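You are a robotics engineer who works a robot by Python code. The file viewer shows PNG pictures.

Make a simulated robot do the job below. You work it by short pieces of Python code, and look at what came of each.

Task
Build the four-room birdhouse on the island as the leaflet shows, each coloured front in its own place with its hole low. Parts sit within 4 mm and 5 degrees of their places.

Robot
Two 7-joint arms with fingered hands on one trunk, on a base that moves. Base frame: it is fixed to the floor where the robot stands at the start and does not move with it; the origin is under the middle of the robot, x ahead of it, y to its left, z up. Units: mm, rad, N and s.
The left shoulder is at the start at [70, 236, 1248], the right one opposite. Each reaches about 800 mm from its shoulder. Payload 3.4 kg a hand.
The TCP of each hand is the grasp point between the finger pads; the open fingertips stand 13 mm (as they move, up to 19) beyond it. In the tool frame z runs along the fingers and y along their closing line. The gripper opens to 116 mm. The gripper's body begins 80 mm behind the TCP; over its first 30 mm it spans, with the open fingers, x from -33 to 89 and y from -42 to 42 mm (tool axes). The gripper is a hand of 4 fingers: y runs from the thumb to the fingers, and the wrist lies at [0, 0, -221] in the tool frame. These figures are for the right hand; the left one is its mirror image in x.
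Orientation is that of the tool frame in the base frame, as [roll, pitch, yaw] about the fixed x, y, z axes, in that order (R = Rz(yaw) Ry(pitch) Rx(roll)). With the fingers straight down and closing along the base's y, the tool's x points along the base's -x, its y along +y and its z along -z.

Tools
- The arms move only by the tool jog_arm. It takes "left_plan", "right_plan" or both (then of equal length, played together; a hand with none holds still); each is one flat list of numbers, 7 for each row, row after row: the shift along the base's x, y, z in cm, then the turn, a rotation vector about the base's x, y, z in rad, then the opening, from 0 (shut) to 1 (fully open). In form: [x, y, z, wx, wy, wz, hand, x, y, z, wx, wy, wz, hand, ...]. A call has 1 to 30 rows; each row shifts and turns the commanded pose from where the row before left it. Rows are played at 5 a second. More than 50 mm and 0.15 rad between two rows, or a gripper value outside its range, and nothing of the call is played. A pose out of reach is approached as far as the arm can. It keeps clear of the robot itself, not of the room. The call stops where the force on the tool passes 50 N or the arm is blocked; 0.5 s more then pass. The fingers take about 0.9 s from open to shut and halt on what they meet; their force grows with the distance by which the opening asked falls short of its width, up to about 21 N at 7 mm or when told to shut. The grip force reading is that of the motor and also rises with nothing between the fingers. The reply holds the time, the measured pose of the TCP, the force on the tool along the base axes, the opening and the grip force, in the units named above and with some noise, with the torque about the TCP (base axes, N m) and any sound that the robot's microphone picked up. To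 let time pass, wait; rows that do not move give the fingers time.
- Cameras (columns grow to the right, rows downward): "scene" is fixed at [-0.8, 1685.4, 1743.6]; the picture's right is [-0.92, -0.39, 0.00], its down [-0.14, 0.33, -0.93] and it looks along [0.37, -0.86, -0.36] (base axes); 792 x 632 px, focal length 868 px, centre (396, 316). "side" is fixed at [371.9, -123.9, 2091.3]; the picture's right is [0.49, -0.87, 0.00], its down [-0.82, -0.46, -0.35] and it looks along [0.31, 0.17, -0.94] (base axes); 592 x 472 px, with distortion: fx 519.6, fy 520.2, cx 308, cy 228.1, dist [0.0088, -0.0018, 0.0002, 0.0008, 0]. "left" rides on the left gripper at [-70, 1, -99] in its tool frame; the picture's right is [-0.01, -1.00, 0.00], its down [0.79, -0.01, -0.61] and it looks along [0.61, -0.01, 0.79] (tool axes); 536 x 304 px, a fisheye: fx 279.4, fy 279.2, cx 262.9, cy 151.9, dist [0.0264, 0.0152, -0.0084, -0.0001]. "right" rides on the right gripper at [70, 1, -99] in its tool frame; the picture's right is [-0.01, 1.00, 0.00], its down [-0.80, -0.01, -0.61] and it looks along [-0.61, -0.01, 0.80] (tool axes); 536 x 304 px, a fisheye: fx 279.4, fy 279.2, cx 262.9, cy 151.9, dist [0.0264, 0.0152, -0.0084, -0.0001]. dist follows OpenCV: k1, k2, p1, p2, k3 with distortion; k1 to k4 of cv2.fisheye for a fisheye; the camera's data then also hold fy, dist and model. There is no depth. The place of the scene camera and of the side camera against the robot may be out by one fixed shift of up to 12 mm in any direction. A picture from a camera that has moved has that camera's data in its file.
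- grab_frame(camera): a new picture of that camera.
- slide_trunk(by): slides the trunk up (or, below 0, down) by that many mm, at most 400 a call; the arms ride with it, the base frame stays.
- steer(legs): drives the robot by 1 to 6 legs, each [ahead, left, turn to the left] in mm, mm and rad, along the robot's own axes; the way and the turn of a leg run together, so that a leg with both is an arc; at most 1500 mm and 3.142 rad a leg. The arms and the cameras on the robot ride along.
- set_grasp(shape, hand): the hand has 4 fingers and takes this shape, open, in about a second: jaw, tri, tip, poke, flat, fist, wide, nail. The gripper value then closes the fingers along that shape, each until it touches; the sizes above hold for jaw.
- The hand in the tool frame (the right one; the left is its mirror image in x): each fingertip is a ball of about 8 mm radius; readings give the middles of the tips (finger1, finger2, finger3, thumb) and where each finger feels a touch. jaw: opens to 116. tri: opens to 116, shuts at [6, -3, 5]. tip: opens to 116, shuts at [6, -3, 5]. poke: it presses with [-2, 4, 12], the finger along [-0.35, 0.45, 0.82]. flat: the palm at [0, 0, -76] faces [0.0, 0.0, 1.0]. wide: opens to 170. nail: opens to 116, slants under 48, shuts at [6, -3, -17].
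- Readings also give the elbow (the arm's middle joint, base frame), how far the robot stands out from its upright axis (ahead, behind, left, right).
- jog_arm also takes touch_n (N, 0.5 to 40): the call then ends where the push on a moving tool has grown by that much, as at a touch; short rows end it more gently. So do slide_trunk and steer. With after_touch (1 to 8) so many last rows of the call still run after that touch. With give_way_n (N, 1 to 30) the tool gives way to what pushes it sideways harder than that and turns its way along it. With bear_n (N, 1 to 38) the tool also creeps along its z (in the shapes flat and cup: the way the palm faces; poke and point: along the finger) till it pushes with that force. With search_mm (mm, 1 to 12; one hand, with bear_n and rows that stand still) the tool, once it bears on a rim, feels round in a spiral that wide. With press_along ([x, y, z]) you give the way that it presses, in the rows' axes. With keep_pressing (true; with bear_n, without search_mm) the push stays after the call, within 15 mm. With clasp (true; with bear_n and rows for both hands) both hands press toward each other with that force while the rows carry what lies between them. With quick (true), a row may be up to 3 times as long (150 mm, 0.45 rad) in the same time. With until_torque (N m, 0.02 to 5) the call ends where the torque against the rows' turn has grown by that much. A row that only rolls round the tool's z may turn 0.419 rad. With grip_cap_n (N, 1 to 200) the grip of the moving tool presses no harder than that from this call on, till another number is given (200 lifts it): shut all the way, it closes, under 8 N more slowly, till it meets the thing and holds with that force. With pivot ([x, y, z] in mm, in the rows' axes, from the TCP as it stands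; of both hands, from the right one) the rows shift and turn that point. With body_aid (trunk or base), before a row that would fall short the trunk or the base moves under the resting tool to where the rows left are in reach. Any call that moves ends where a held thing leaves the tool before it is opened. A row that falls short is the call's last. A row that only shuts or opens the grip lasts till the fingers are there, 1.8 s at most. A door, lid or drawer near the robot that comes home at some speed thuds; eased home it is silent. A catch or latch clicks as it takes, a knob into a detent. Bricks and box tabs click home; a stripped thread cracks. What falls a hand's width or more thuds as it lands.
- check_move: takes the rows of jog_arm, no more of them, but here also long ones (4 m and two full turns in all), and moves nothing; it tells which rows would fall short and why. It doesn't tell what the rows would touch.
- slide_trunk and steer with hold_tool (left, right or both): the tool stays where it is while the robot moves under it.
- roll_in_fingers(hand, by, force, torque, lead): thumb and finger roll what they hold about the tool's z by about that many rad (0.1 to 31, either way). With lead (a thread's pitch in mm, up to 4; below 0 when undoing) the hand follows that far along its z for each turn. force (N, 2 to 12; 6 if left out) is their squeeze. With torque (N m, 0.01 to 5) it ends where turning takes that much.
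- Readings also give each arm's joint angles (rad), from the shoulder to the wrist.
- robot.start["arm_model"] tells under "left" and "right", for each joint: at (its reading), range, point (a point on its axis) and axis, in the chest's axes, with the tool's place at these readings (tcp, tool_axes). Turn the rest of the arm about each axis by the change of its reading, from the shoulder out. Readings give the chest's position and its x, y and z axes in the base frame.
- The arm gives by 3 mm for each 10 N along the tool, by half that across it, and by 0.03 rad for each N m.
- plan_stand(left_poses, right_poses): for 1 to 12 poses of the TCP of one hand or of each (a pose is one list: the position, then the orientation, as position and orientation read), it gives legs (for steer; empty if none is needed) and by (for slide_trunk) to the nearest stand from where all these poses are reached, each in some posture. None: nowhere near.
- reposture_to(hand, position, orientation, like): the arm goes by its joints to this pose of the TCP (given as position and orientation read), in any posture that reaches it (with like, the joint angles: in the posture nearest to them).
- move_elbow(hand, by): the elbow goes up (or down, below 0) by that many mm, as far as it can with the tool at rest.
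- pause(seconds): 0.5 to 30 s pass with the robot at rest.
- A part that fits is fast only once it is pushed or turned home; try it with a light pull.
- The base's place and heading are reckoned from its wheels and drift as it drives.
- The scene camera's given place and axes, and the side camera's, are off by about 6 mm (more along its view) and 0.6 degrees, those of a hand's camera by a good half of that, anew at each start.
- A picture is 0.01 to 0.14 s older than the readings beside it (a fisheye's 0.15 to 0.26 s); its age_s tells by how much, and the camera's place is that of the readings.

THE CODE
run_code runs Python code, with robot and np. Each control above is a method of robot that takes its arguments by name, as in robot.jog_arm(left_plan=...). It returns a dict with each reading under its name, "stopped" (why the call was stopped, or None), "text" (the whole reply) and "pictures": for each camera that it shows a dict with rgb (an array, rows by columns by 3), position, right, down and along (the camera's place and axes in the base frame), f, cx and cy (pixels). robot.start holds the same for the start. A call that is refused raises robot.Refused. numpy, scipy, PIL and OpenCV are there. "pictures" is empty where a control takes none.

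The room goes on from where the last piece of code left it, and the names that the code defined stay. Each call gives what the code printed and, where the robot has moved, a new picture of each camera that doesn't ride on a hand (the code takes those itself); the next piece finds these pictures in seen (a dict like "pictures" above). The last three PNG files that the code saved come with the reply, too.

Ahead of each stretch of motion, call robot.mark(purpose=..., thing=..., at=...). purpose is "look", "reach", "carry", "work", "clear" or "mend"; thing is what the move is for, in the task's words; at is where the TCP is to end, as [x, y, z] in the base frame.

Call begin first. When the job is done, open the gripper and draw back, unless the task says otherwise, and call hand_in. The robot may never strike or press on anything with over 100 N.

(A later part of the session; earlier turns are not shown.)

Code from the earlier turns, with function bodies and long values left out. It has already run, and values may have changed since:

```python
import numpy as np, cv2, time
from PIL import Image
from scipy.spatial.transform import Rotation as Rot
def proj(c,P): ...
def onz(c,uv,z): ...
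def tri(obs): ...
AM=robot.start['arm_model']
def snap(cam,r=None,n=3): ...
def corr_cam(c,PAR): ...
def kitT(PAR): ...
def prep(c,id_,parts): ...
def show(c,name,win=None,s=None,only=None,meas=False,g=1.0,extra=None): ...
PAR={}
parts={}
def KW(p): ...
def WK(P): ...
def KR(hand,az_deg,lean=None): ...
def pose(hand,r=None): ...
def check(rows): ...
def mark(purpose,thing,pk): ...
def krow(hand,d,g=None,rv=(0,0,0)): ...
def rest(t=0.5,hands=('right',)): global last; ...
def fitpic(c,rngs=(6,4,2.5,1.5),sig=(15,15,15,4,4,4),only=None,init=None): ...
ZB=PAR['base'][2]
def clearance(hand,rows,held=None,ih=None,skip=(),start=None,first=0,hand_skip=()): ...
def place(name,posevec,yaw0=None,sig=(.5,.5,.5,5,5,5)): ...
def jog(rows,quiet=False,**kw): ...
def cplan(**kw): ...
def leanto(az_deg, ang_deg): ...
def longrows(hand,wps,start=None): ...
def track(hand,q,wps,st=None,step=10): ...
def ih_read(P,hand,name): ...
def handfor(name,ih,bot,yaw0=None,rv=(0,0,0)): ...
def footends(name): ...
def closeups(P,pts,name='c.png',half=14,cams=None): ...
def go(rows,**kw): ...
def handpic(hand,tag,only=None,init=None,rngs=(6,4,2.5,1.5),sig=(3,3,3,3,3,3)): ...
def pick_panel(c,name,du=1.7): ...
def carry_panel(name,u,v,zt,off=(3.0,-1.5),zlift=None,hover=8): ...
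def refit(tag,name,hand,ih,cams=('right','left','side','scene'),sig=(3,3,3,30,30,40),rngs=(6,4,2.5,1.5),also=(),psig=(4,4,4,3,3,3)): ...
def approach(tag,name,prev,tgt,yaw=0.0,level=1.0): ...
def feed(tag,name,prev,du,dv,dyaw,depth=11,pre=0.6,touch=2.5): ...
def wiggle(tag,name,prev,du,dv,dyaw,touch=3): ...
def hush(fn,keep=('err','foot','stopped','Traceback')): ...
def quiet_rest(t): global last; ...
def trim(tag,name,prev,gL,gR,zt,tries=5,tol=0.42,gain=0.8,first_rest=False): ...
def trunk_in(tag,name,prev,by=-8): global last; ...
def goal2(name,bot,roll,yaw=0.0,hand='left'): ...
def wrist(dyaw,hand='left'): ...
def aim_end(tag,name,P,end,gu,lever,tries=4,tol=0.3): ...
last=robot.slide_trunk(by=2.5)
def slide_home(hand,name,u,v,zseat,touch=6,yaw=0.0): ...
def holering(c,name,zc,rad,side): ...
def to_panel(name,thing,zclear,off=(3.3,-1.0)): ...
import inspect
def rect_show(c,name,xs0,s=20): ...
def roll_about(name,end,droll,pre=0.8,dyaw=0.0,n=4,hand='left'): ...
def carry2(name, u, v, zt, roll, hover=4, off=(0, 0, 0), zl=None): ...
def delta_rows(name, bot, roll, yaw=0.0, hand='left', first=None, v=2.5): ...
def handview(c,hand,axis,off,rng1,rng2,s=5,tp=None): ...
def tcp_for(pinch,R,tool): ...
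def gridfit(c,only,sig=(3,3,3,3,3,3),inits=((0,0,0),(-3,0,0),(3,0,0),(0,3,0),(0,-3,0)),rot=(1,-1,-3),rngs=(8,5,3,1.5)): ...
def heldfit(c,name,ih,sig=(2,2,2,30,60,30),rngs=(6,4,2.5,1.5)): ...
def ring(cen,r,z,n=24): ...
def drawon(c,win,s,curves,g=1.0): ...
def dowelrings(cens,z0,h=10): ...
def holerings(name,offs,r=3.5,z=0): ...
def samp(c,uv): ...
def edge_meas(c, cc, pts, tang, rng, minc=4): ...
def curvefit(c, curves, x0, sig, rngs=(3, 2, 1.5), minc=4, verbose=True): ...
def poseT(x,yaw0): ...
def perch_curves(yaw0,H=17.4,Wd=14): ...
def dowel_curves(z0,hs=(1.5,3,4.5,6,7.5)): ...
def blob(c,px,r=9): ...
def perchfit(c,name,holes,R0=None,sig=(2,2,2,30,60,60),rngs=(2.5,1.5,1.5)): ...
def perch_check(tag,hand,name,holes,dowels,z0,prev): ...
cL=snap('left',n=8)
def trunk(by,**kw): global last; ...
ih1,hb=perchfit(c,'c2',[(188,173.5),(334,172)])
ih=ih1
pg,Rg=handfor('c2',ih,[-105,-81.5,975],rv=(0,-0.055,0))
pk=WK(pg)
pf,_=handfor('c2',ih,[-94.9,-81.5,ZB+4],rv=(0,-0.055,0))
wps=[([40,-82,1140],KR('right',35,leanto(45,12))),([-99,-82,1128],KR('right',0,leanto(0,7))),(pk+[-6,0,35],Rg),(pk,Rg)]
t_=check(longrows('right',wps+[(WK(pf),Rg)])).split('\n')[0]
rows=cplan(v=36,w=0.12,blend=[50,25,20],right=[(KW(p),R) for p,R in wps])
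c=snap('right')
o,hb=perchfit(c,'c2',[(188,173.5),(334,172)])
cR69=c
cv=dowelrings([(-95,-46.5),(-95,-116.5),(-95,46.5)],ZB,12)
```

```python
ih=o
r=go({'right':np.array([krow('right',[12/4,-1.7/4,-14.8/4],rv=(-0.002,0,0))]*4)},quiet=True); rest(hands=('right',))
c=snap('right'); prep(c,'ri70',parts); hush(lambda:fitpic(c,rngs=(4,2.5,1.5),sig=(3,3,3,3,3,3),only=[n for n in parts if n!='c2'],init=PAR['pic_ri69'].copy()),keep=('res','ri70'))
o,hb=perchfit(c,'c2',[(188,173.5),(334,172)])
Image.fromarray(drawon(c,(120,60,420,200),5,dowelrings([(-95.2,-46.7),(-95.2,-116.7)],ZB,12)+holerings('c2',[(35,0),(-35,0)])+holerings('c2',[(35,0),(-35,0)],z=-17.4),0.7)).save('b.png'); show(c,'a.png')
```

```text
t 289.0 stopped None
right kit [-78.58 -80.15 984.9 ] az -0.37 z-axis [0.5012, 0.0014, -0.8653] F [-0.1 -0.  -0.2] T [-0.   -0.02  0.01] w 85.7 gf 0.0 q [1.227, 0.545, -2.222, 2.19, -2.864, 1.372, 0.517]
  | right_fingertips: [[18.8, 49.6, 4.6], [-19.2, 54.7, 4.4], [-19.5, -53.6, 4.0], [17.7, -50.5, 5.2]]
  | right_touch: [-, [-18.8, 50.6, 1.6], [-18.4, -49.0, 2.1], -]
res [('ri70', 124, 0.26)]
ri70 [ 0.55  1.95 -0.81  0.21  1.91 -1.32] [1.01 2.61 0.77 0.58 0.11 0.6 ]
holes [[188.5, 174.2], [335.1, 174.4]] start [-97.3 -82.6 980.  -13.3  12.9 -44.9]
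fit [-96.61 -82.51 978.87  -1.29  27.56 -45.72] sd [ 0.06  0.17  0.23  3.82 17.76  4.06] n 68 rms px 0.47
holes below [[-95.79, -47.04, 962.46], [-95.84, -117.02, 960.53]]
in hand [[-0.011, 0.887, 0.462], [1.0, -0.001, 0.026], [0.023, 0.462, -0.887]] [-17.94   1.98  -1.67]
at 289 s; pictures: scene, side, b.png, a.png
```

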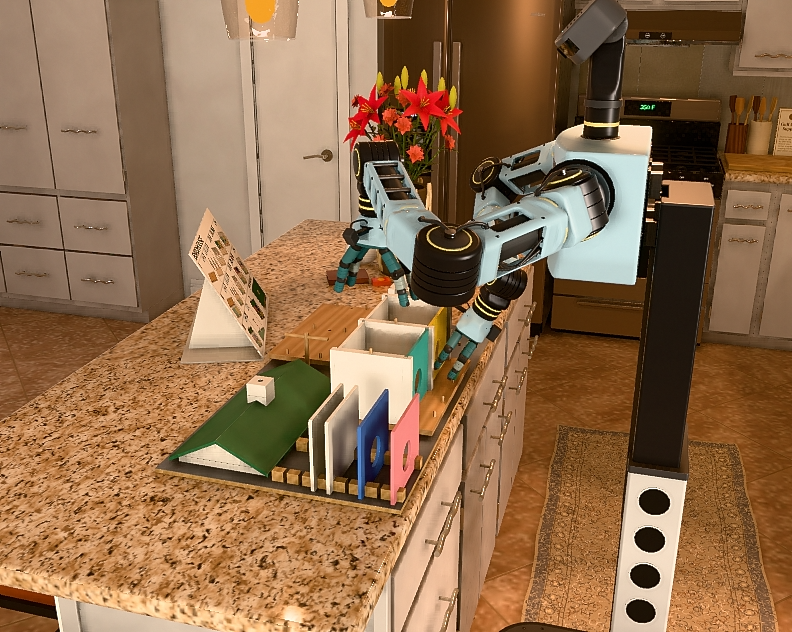

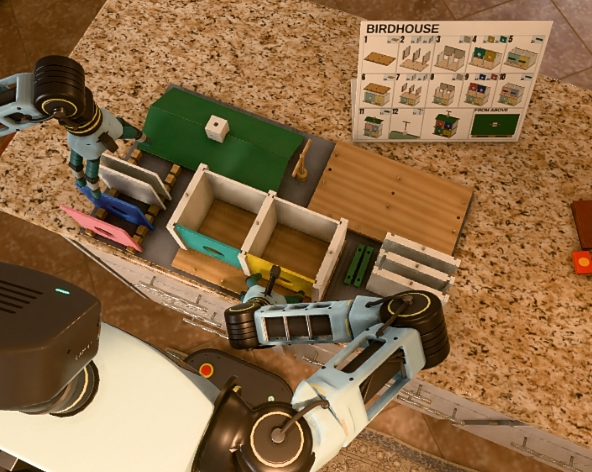

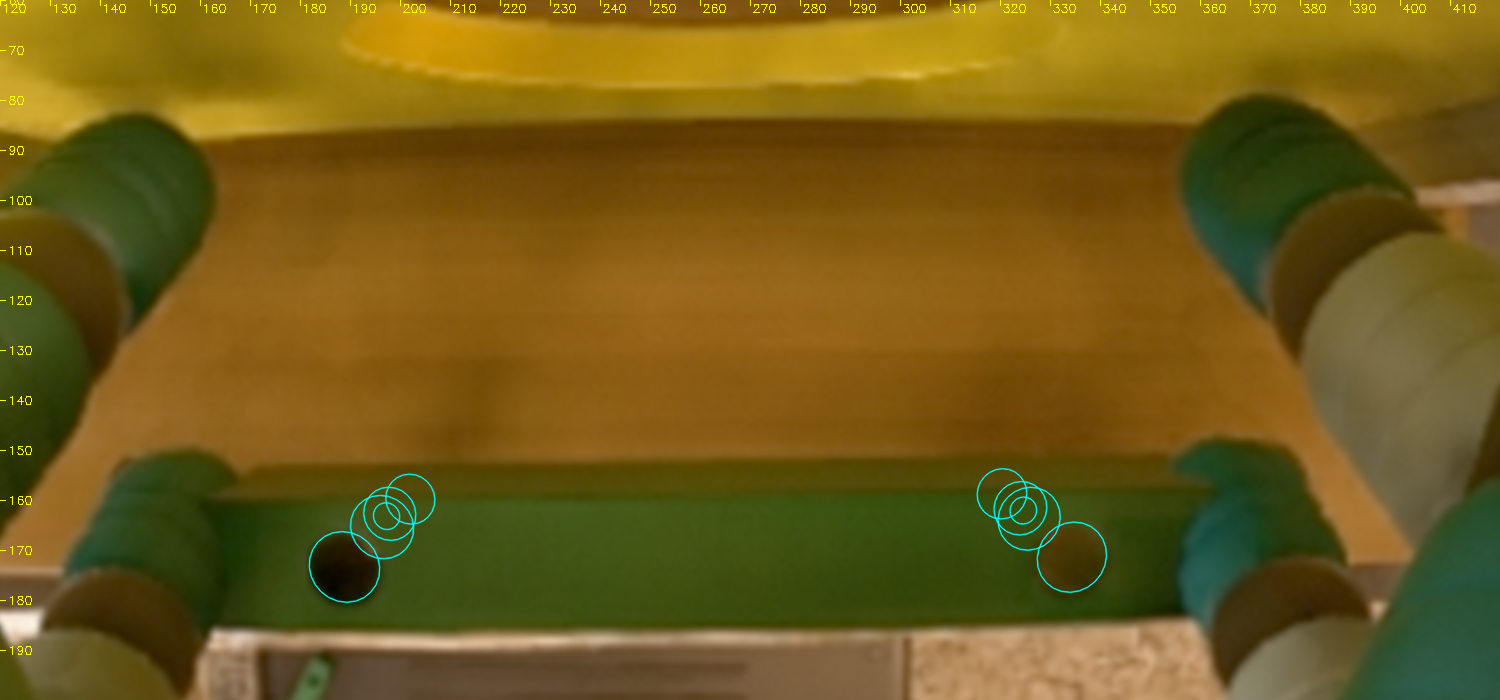

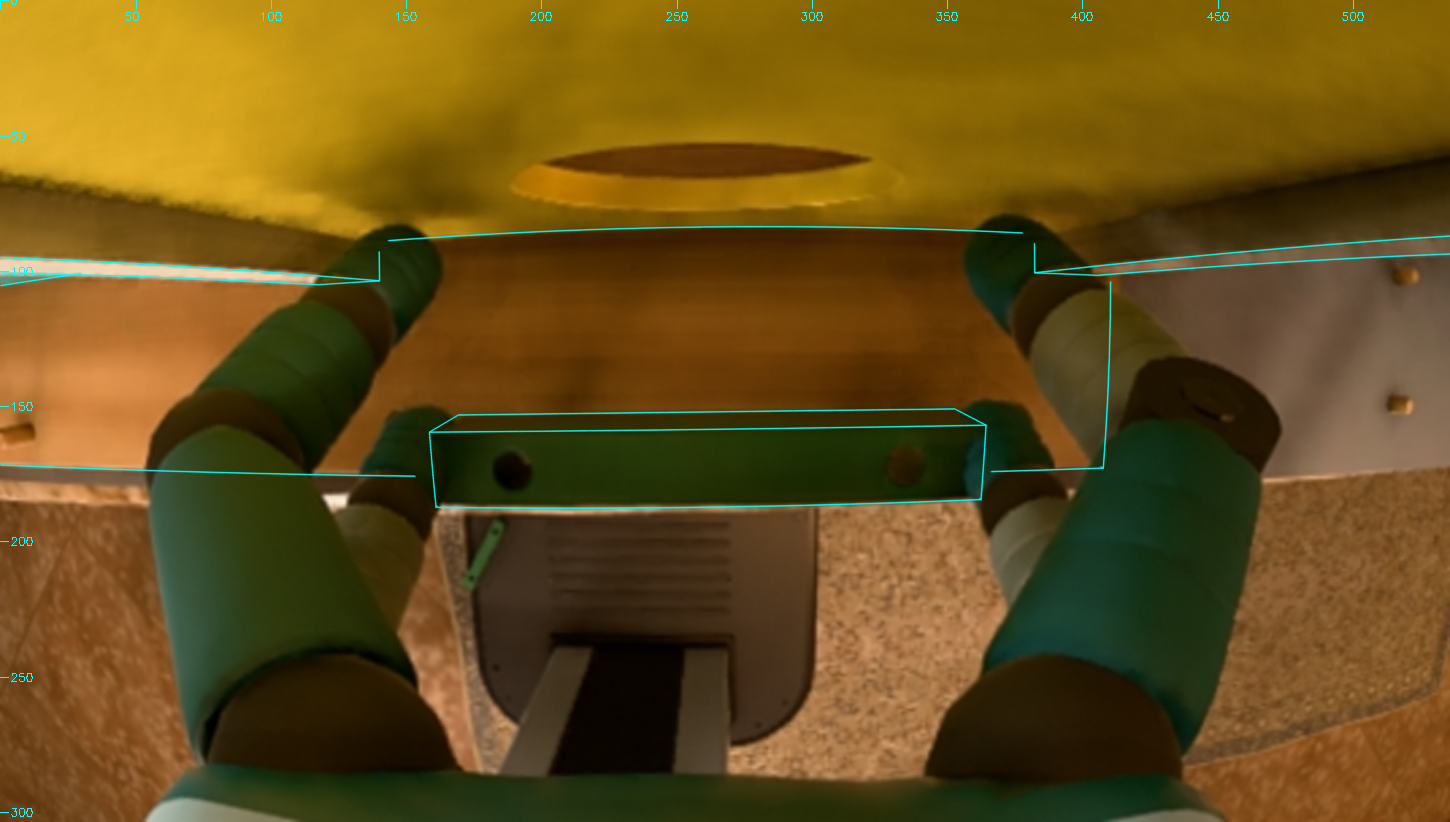

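```python
cR70=c; ih=o; z0=WK(pose('right')[0])[2]
r=go({'right':np.array([krow('right',[0.25,0.1,-1.5])]*2+[krow('right',[0,0,-1.6])]*5)},touch_n=2.5,quiet=True); print(r['stopped']); rest(hands=('right',)); print('went',z0-WK(pose('right')[0])[2])
c=snap('right'); prep(c,'ri71',parts); hush(lambda:fitpic(c,rngs=(4,2.5,1.5),sig=(3,3,3,3,3,3),only=[n for n in parts if n!='c2'],init=PAR['pic_ri70'].copy()),keep=('res','ri71'))
o,hb=perchfit(c,'c2',[(188,173.5),(334,172)]); show(c,'a.png')
```

```text
None
t 291.3 stopped None
right kit [-78.84 -80.73 975.8 ] az -0.37 z-axis [0.5012, 0.0014, -0.8653] F [ 0.9 -1.3  0.7] T [-0.   -0.01 -0.03] w 85.7 gf 0.0 q [1.244, 0.508, -2.269, 2.157, -2.864, 1.344, 0.562]
  | right_fingertips: [[18.8, 49.6, 4.6], [-19.2, 54.7, 4.4], [-19.5, -53.6, 4.0], [17.7, -50.5, 5.2]]
  | right_touch: [-, [-19.2, 50.9, 1.2], [-18.9, -49.3, 2.4], -]
went 9.100000000000023
res [('ri71', 117, 0.24)]
ri71 [ 0.77 -2.16  0.67 -1.04  1.14 -1.33] [0.96 1.96 0.9  0.68 0.13 0.66]
holes [[188.8, 174.1], [334.9, 172.1]] start [-95.9 -81.2 970.2  -4.   31.3 -46. ]
fit [-96.07 -81.21 969.81  -4.42  40.85 -76.99] sd [ 0.07  0.22  0.29  4.86 21.32  4.3 ] n 64 rms px 0.58
holes below [[-94.63, -45.53, 953.91], [-94.83, -115.47, 951.03]]
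in hand [[-0.016, 0.901, 0.434], [0.999, 0.0, 0.035], [0.032, 0.434, -0.9]] [-17.89   1.9   -1.76]
at 291 s; pictures: scene, side, a.png
```

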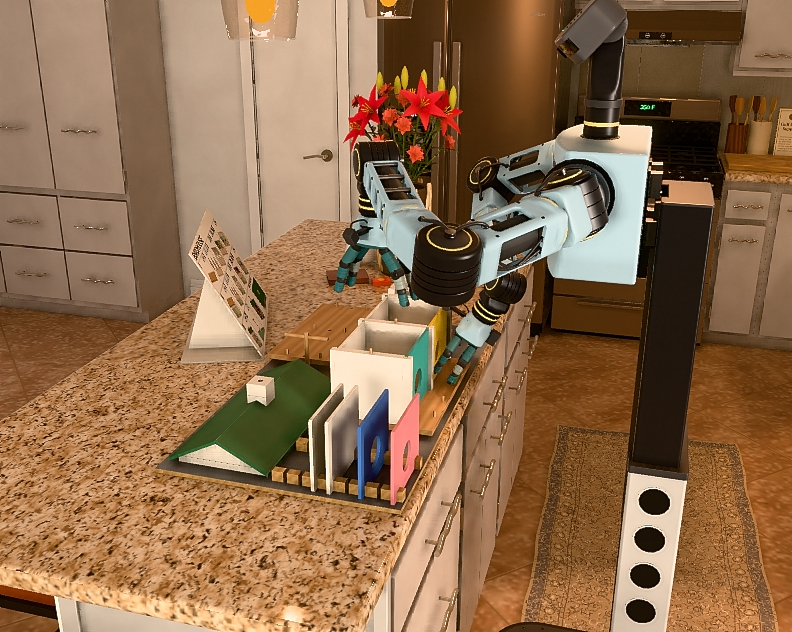

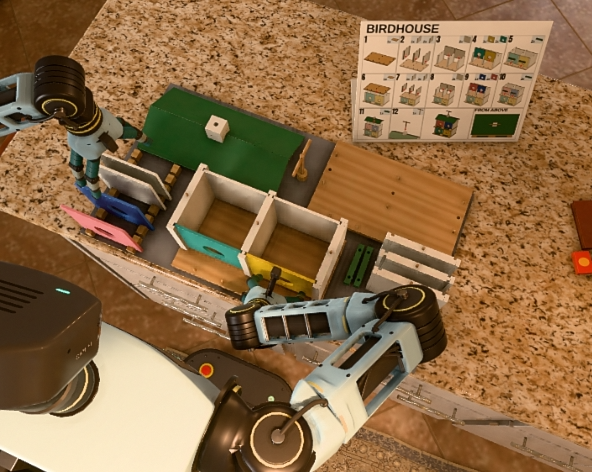

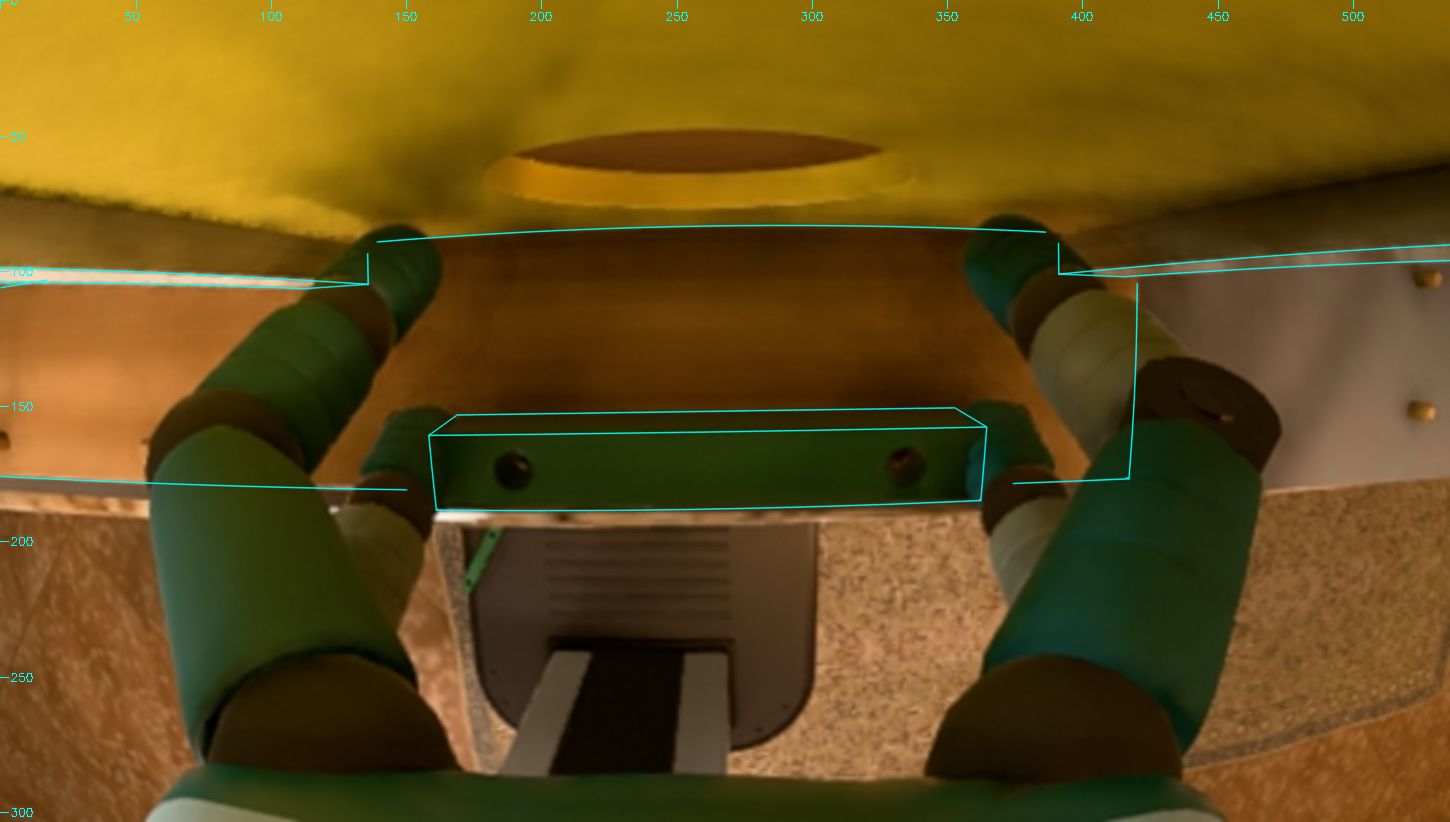

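```python
mark('clear','green perch',[-125,-82,1010])
r=jog({'right':np.array([krow('right',[0,0,0],g/116) for g in (93,101,108)])},quiet=True); rest(hands=('right',))
c=snap('right'); prep(c,'ri72',parts); hush(lambda:fitpic(c,rngs=(4,2.5,1.5),sig=(3,3,3,3,3,3),only=[n for n in parts if n!='c2'],init=PAR['pic_ri71'].copy()),keep=('res','ri72'))
show(c,'a.png',only=['base'])
```

```text
t 293.6 stopped None
right kit [-78.99 -81.11 975.4 ] az -0.26 z-axis [0.4995, 0.0024, -0.8663] F [-0.6 -1.2 -0.1] T [ 0.01 -0.01 -0.01] w 106.6 gf 0.0 q [1.244, 0.508, -2.269, 2.157, -2.864, 1.342, 0.56]
  | right_fingertips: [[18.2, 62.6, 4.2], [-18.8, 54.3, 5.8], [-19.3, -55.0, 7.0], [17.7, -61.8, 5.1]]
  | right_touch: [-, [-19.1, 51.6, 1.0], [-19.4, -48.9, 0.9], -]
res [('ri72', 100, 0.18)]
ri72 [ 1.14  0.94 -0.29 -0.35  1.23 -1.41] [1.07 2.72 1.   0.74 0.12 0.66]
at 294 s; pictures: scene, side, a.png
```

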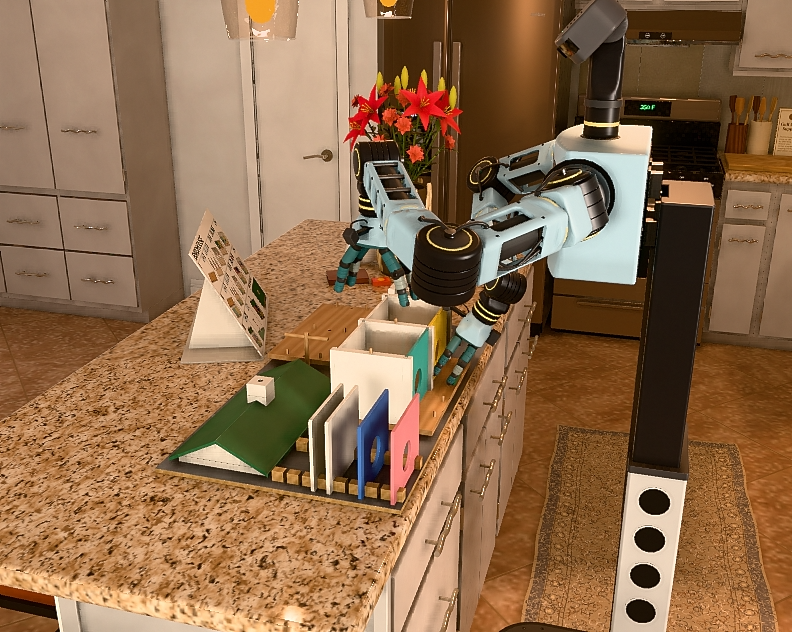

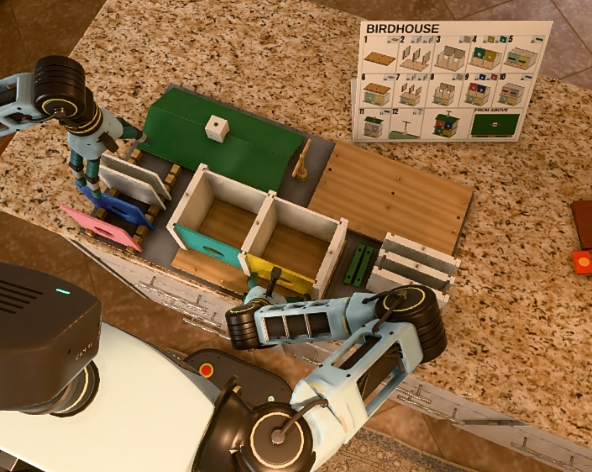

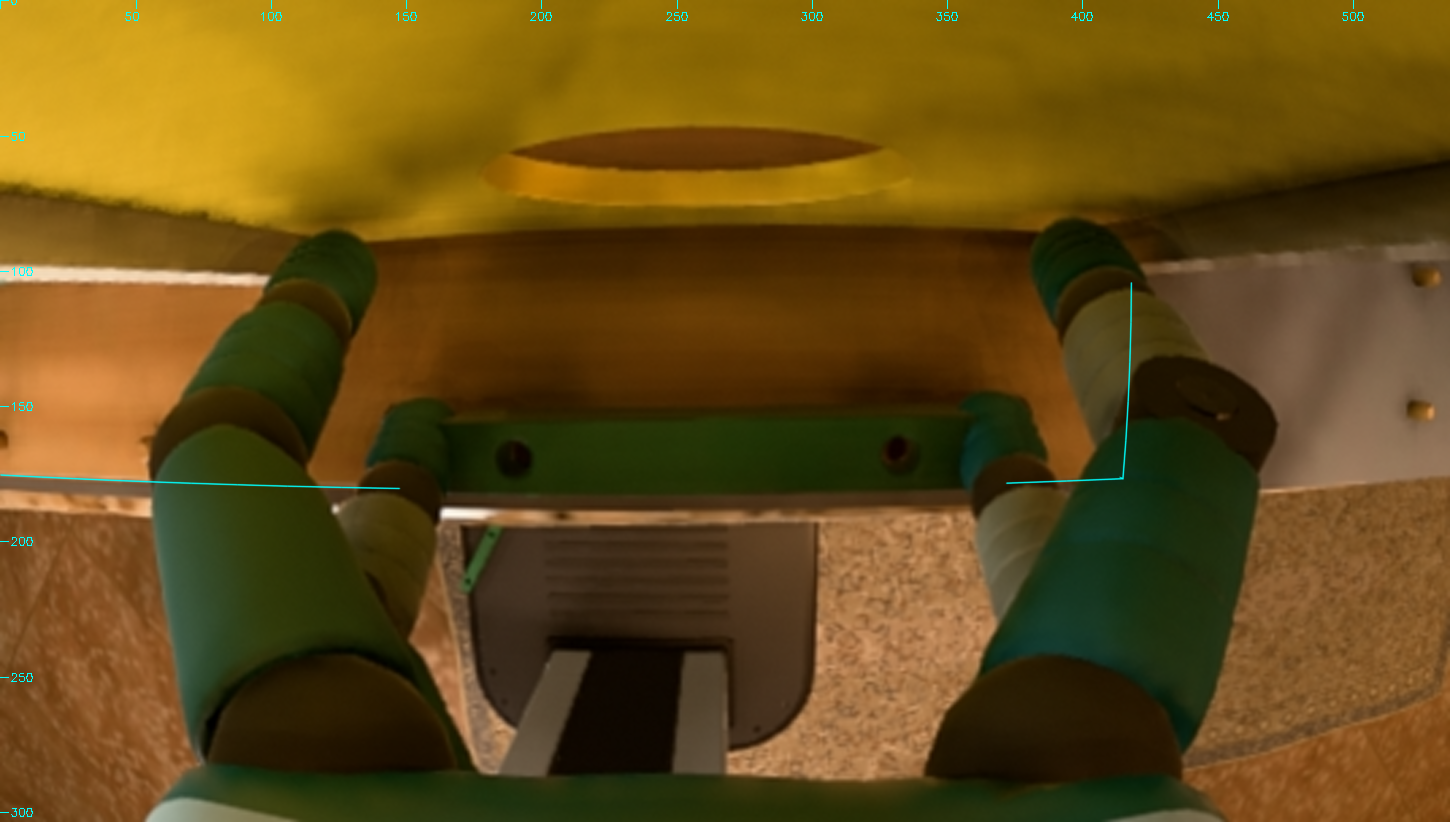

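```python
for i in range(3):
    quiet_rest(0.7); print(last['clock'],last['right_gripper_width'],last['right_grip_force'],last['right_fingertips'],last.get('right_touch'),last['right_mean force'])
c=snap('right'); prep(c,'ri73',parts); show(c,'a.png',only=[])
```

```text
294.3 106.9 0.0 [[18.2, 62.6, 4.2], [-19.4, 56.0, 6.4], [-19.2, -55.6, 6.6], [17.7, -61.8, 5.1]] [None, [-18.8, 50.5, -0.2], [-18.9, -49.0, -0.1], None] [-0.1, -1.55, -0.55]
295.0 108.3 0.0 [[18.2, 62.6, 4.2], [-18.3, 58.0, 5.4], [-18.7, -60.6, 5.1], [17.7, -61.8, 5.1]] [None, [-19.7, 50.7, -1.1], None, None] [-0.07, -1.59, -0.03]
295.7 107.7 0.1 [[18.2, 62.6, 4.2], [-18.8, 62.6, 3.6], [-19.4, -62.6, 4.9], [17.7, -61.8, 5.1]] None [0.04, -0.11, -0.11]
at 296 s; pictures: scene, side, a.png
```

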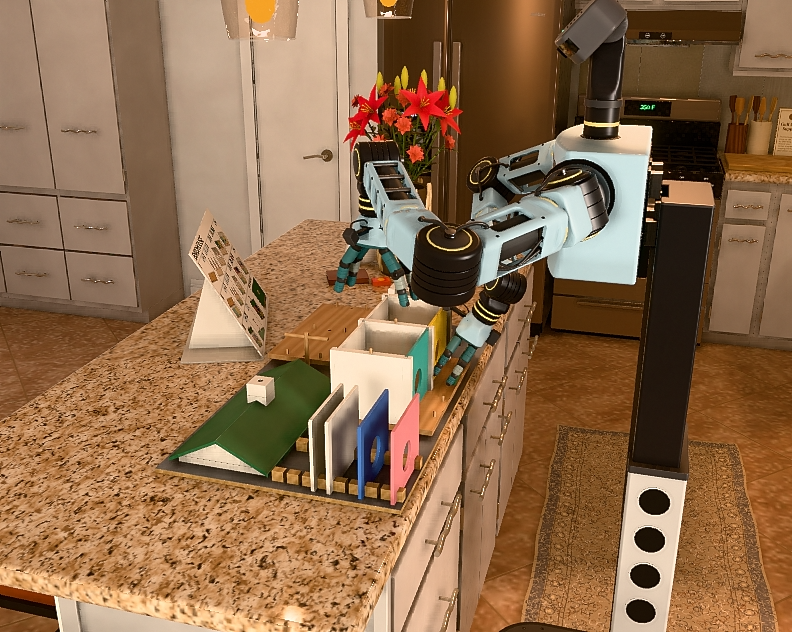

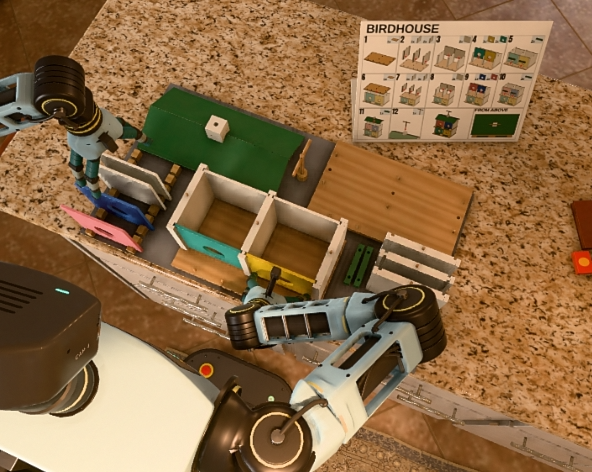

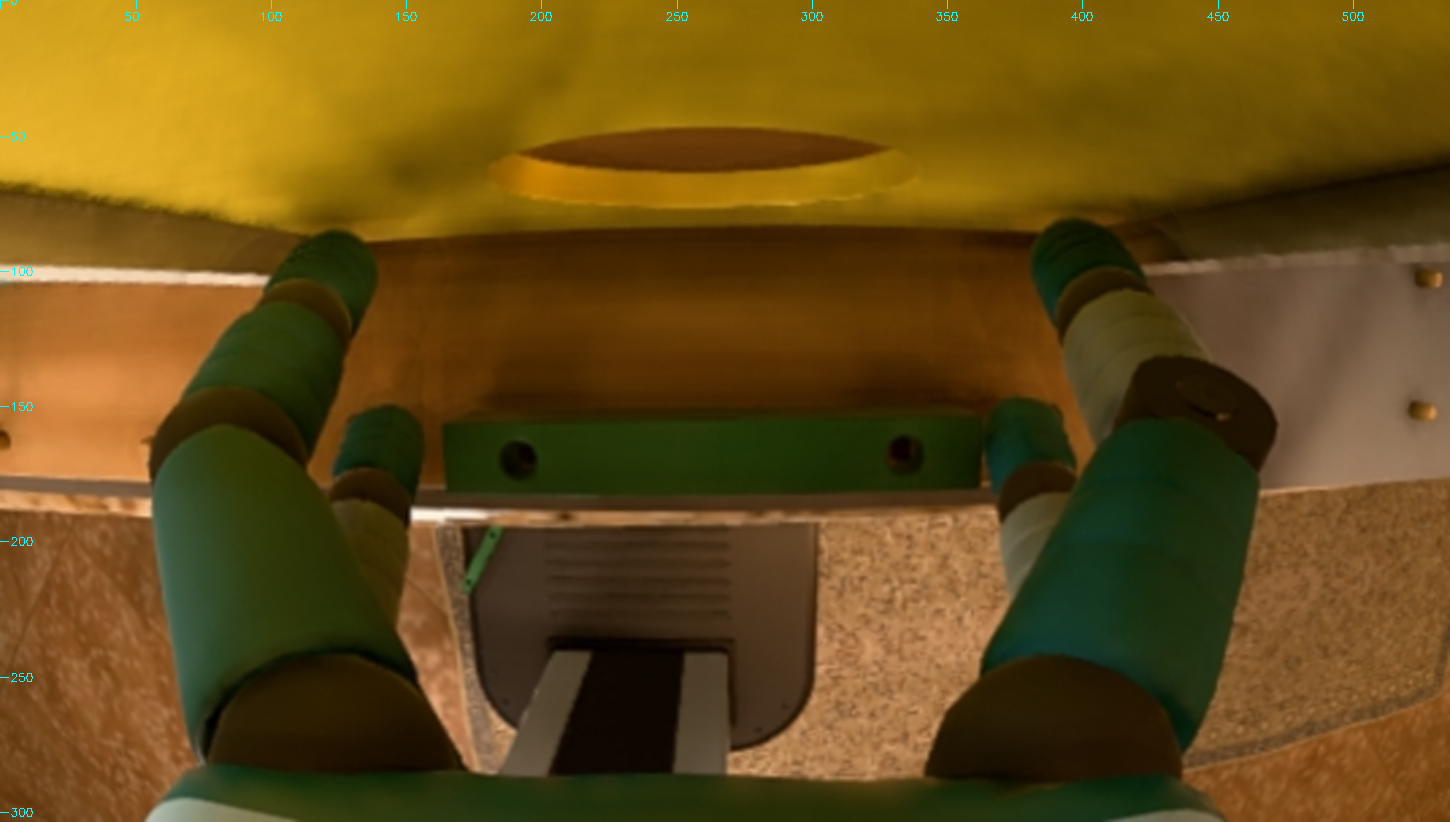

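```python
hush(lambda:fitpic(c,rngs=(4,2.5,1.5),sig=(3,3,3,3,3,3),only=[n for n in parts if n!='c2'],init=PAR['pic_ri72'].copy()),keep=('res',))
ih=(ih[0],ih[1]+[0,0,5]); o,hb=perchfit(c,'c2',[(191.5,169.5),(334.5,167.8)])
place('c2',[-95,-81.6,ZB+17.4,0,0,0],-np.pi/2)
cR73=c
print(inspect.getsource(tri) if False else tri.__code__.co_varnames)
Image.fromarray(np.hstack([drawon(cR70,(160,180,210,225),14,[],0.7),drawon(cR73,(160,180,210,225),14,[],0.7)])).save('a.png')
def tri2(obs):
    A_=np.zeros((3,3)); b=np.zeros(3)
    for k,px in obs:
        cc=corr_cam(k,PAR); o=cc['position']; d=(onz(cc,px,0).ravel()-o); d/=np.linalg.norm(d); M=np.eye(3)-np.outer(d,d); A_+=M; b+=M@o
    X=np.linalg.solve(A_,b); return WK(X),[np.round(proj(corr_cam(k,PAR),X[None])[0]-px,1) for k,px in obs]
print(tri2([(cL,(171,18.3)),(cR69,(177.2,208.2))]))
for z in (150,180,210,240): 
    a_,b_=[WK(onz(corr_cam(cR69,PAR),px,z)).ravel() for px in((177.2,208.2),(186,191.3))]; print(z,a_.round(0),b_.round(0),np.linalg.norm(a_-b_).round(1))
```

```text
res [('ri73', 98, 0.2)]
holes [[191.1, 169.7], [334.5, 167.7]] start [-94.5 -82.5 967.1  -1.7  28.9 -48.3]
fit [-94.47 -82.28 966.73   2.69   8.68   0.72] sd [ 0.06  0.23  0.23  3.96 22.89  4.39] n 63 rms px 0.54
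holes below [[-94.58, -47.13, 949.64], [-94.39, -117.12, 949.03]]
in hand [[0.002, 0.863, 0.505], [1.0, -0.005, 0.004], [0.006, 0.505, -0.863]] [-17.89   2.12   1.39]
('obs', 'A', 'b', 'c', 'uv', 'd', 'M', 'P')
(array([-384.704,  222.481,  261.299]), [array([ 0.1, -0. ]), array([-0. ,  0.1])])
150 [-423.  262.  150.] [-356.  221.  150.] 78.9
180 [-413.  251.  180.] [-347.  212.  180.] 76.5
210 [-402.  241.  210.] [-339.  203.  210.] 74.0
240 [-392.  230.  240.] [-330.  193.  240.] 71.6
at 296 s; pictures: a.png
```

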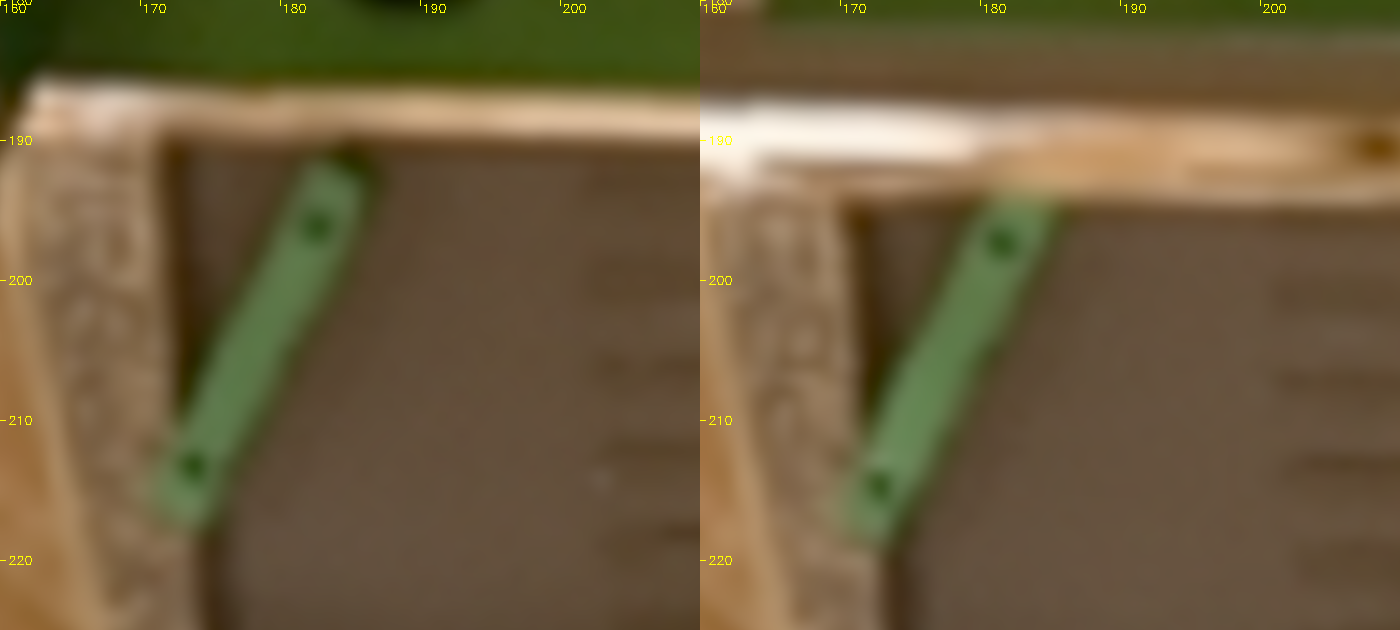

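```python
cen=np.array([-354,204.2,261]); yaw=-30.5
for az in (yaw+90,yaw-90):
    Rb=KR('left',az); tb=tcp_for(cen+[0,0,-6],Rb,[19,0,4.5]); print('az',az,tb)
    wps=[([-200,420,1150],KR('left',az)),([-300,420,700],Rb),(tb+[0,0,80],Rb),(tb,Rb)]
    print(check(longrows('left',wps)).split('\n')[0])
    o=Rot.from_matrix(Rb).as_euler('xyz')
    try: 
        ps=robot.plan_stand(left_poses=[list(map(float,np.r_[KW(tb),o]))]); print(ps['text'] if isinstance(ps,dict) else ps)
    except Exception as e: print('refused',e)
```

```text
az 59.5 [-344.357  220.571  259.5  ]
left hand would fall short: row 1, 2, 3, 4 (row 1: joint 4 at its end (1 is at the shoulder); short by 100.0 mm and 0.105 rad; no clear posture reaches the last pose from here; with body_aid the robot looks for a place from which the rows are in reach)
legs: [[-75.0, -75.0, 0.0]]
by: -500.0
az -120.5 [-363.643  187.829  259.5  ]
left hand would fall short: row 1, 2, 3, 4 (row 1: joint 4 at its end (1 is at the shoulder); short by 95.0 mm and 0.995 rad; no clear posture reaches the last pose from here; with body_aid the robot looks for a place from which the rows are in reach)
legs: [[0.0, -150.0, 0.0]]
by: -500.0
at 296 s; pictures: scene, side
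```

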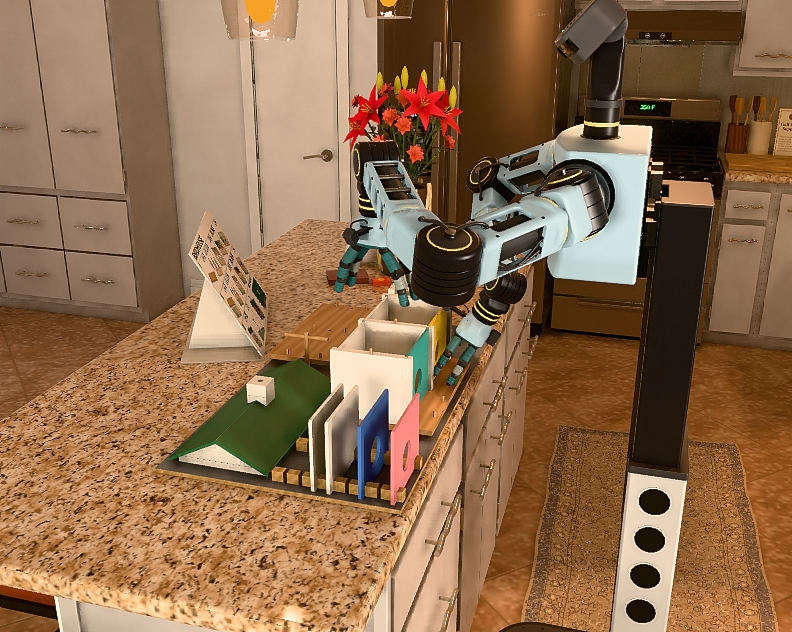

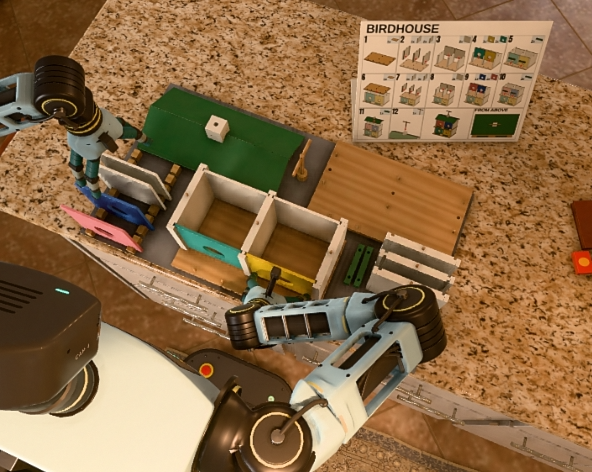

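```python
def ps(pk,R,hand='left'):
    o=Rot.from_matrix(R).as_euler('xyz')
    try:
        out=robot.plan_stand(**{hand+'_poses':[list(map(float,np.r_[KW(pk),o]))]})
    except Exception as e: return 'refused '+str(e)
    return (out.get('legs'),out.get('by')) if isinstance(out,dict) else out
Rb=KR('left',59.5); tb=tcp_for(cen+[0,0,-6],Rb,[19,0,4.5])
for dz in (5,10,15,20,30,45,60,90): print(dz,ps(tb+[0,0,dz],Rb))
for dv in (20,40,60,80,100): print('v',dv,ps(tb+[0,dv,0],Rb))
```

```text
5 ([], -500.0)
10 ([], -500.0)
15 ([], -500.0)
20 ([], -500.0)
30 ([], -500.0)
45 ([], -500.0)
60 ([], -500.0)
90 ([], -400.0)
v 20 ([[0.0, -75.0, 0.0]], -500.0)
v 40 ([[0.0, -75.0, 0.0]], -500.0)
v 60 ([[0.0, -75.0, 0.0]], -500.0)
v 80 ([[0.0, -75.0, 0.0]], -500.0)
v 100 ([], -500.0)
at 296 s; pictures: scene, side
```

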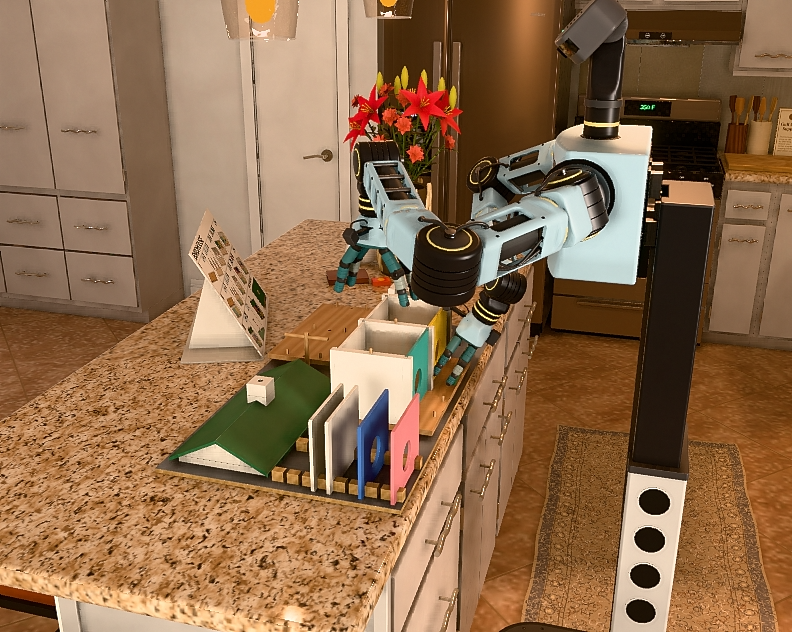

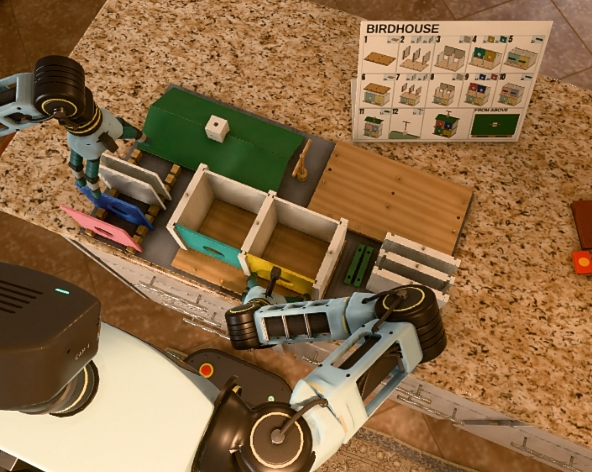

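```python
def lowest(R,tool,lo=-12,hi=14,c0=None):
    c0=cen if c0 is None else c0
    for i in range(6):
        m=(lo+hi)/2; o=ps(tcp_for(c0+[0,0,m],R,tool),R)
        if o and o[0]==[]: hi=m
        else: lo=m
    return round(c0[2]+hi,1)
print('ends vertical',lowest(KR('left',59.5),[19,0,4.5]))
for l in (10,20,30): print('ends lean',l,lowest(KR('left',59.5,leanto(59.5,l)),[19,0,4.5]))
print('ends, camera side pair, lean out 20',lowest(KR('left',59.5,leanto(59.5+180,20)),[-19,0,4.5]))
print('across vertical',lowest(KR('left',149.5),[0,0,4.5]),lowest(KR('left',-30.5),[0,0,4.5]))
```

```text
ends vertical 257.5
ends lean 10 257.5
ends lean 20 257.1
ends lean 30 257.1
ends, camera side pair, lean out 20 257.1
across vertical 257.5 257.5
at 296 s; pictures: scene, side
```

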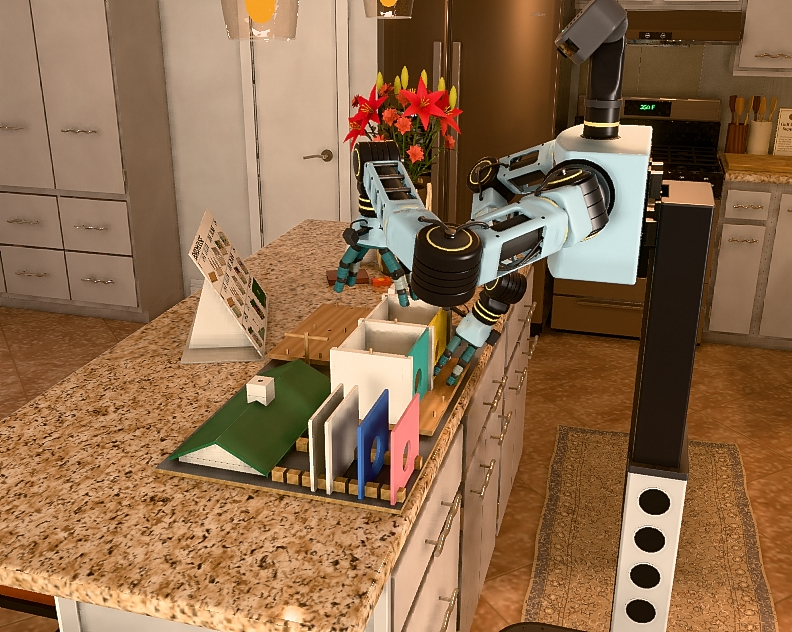

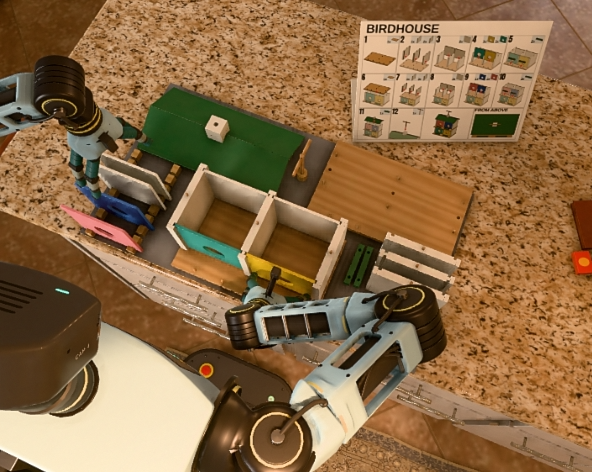

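```python
print({k:np.round(v,2).tolist() if not isinstance(v,dict) else v for k,v in AM['left'].items()})
def chain(hand,q,st=None):
    st=st or last; m=AM[hand]; R=np.eye(3); t=np.zeros(3); out=[]
    for i in range(7):
        p=np.array(m['point'][i],float); out.append(R@p+t)
        Ri=Rot.from_rotvec(np.array(m['axis'][i])*(q[i]-m['at'][i])).as_matrix(); t=t+R@(p-Ri@p); R=R@Ri
    Rc=np.array(st['chest axes']).T; return np.array([WK(Rc@p+np.array(st['chest position'])) for p in out])
for h in ('left','right'): print(h,chain(h,last[h+'_joint angles']).round(0).tolist(),WK(last[h+'_elbow']).round(0))
```

```text
Traceback (most recent call last):
  File "code158", line 2, in <module>
    print({k:np.round(v,2).tolist() if not isinstance(v,dict) else v for k,v in AM['left'].items()})
             ~~~~~~~~^^^^^
numpy._core._exceptions._UFuncOutputCastingError: Cannot cast ufunc 'multiply' output from dtype('float64') to dtype('bool') with casting rule 'same_kind'
at 296 s; pictures: none, as the robot has not moved
```

```python
print(AM['left'])
def chain(hand,q,st=None):
    st=st or last; m=AM[hand]; R=np.eye(3); t=np.zeros(3); out=[]
    for i in range(7):
        p=np.array(m['point'][i],float); out.append(R@p+t)
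        Ri=Rot.from_rotvec(np.array(m['axis'][i])*(q[i]-m['at'][i])).as_matrix(); t=t+R@(p-Ri@p); R=R@Ri
    Rc=np.array(st['chest axes']).T; return np.array([WK(Rc@p+np.array(st['chest position'])) for p in out])
for h in ('left','right'): print(h,chain(h,last[h+'_joint angles']).round(0).tolist(),WK(last[h+'_elbow']).round(0))
```

```text
{'at': [0.8032, 1.97065, -0.37734, 2.49826, -1.03655, 1.61391, -0.8608], 'range': [[-1.15192, 2.96706], [-0.40143, 2.56563], [-2.56563, 2.56563], [0.03491, 2.51327], [-2.86234, 2.86234], [-2.00713, 2.00713], [-3.00197, 3.00197]], 'point': [[68.8, 169.2, 0.1], [68.8, 236.1, 0.1], [45.8, 311.7, 22.3], [17.6, 492.2, 86.4], [106.8, 448.1, 105.4], [263.2, 313.7, 114.5], [263.3, 313.7, 59.5]], 'axis': [[0.0, -1.0, 0.0], [0.6937, 0.0, 0.7203], [0.2804, -0.9211, -0.27], [0.3613, 0.3619, -0.8594], [-0.7578, 0.651, -0.0444], [0.6516, 0.7586, 0.0008], [-0.0015, 0.0002, 1.0]], 'slides': [False, False, False, False, False, False, False], 'tcp': [263.5, 313.7, -106.9], 'tool_axes': [[-1.0, -0.0004, -0.0015], [-0.0004, 1.0, -0.0002], [0.0015, -0.0002, -1.0]]}
left [[-340.0, 188.0, 1421.0], [-340.0, 255.0, 1421.0], [-304.0, 327.0, 1407.0], [-194.0, 485.0, 1383.0], [-122.0, 420.0, 1411.0], [-20.0, 250.0, 1472.0], [-20.0, 251.0, 1417.0]] [-195.  482. 1385.]
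right [[-341.0, -150.0, 1421.0], [-341.0, -217.0, 1421.0], [-273.0, -257.0, 1398.0], [-111.0, -332.0, 1323.0], [-122.0, -253.0, 1261.0], [-190.0, -82.0, 1168.0], [-163.0, -82.0, 1120.0]] [-116. -335. 1320.]
at 296 s; pictures: none, as the robot has not moved
```

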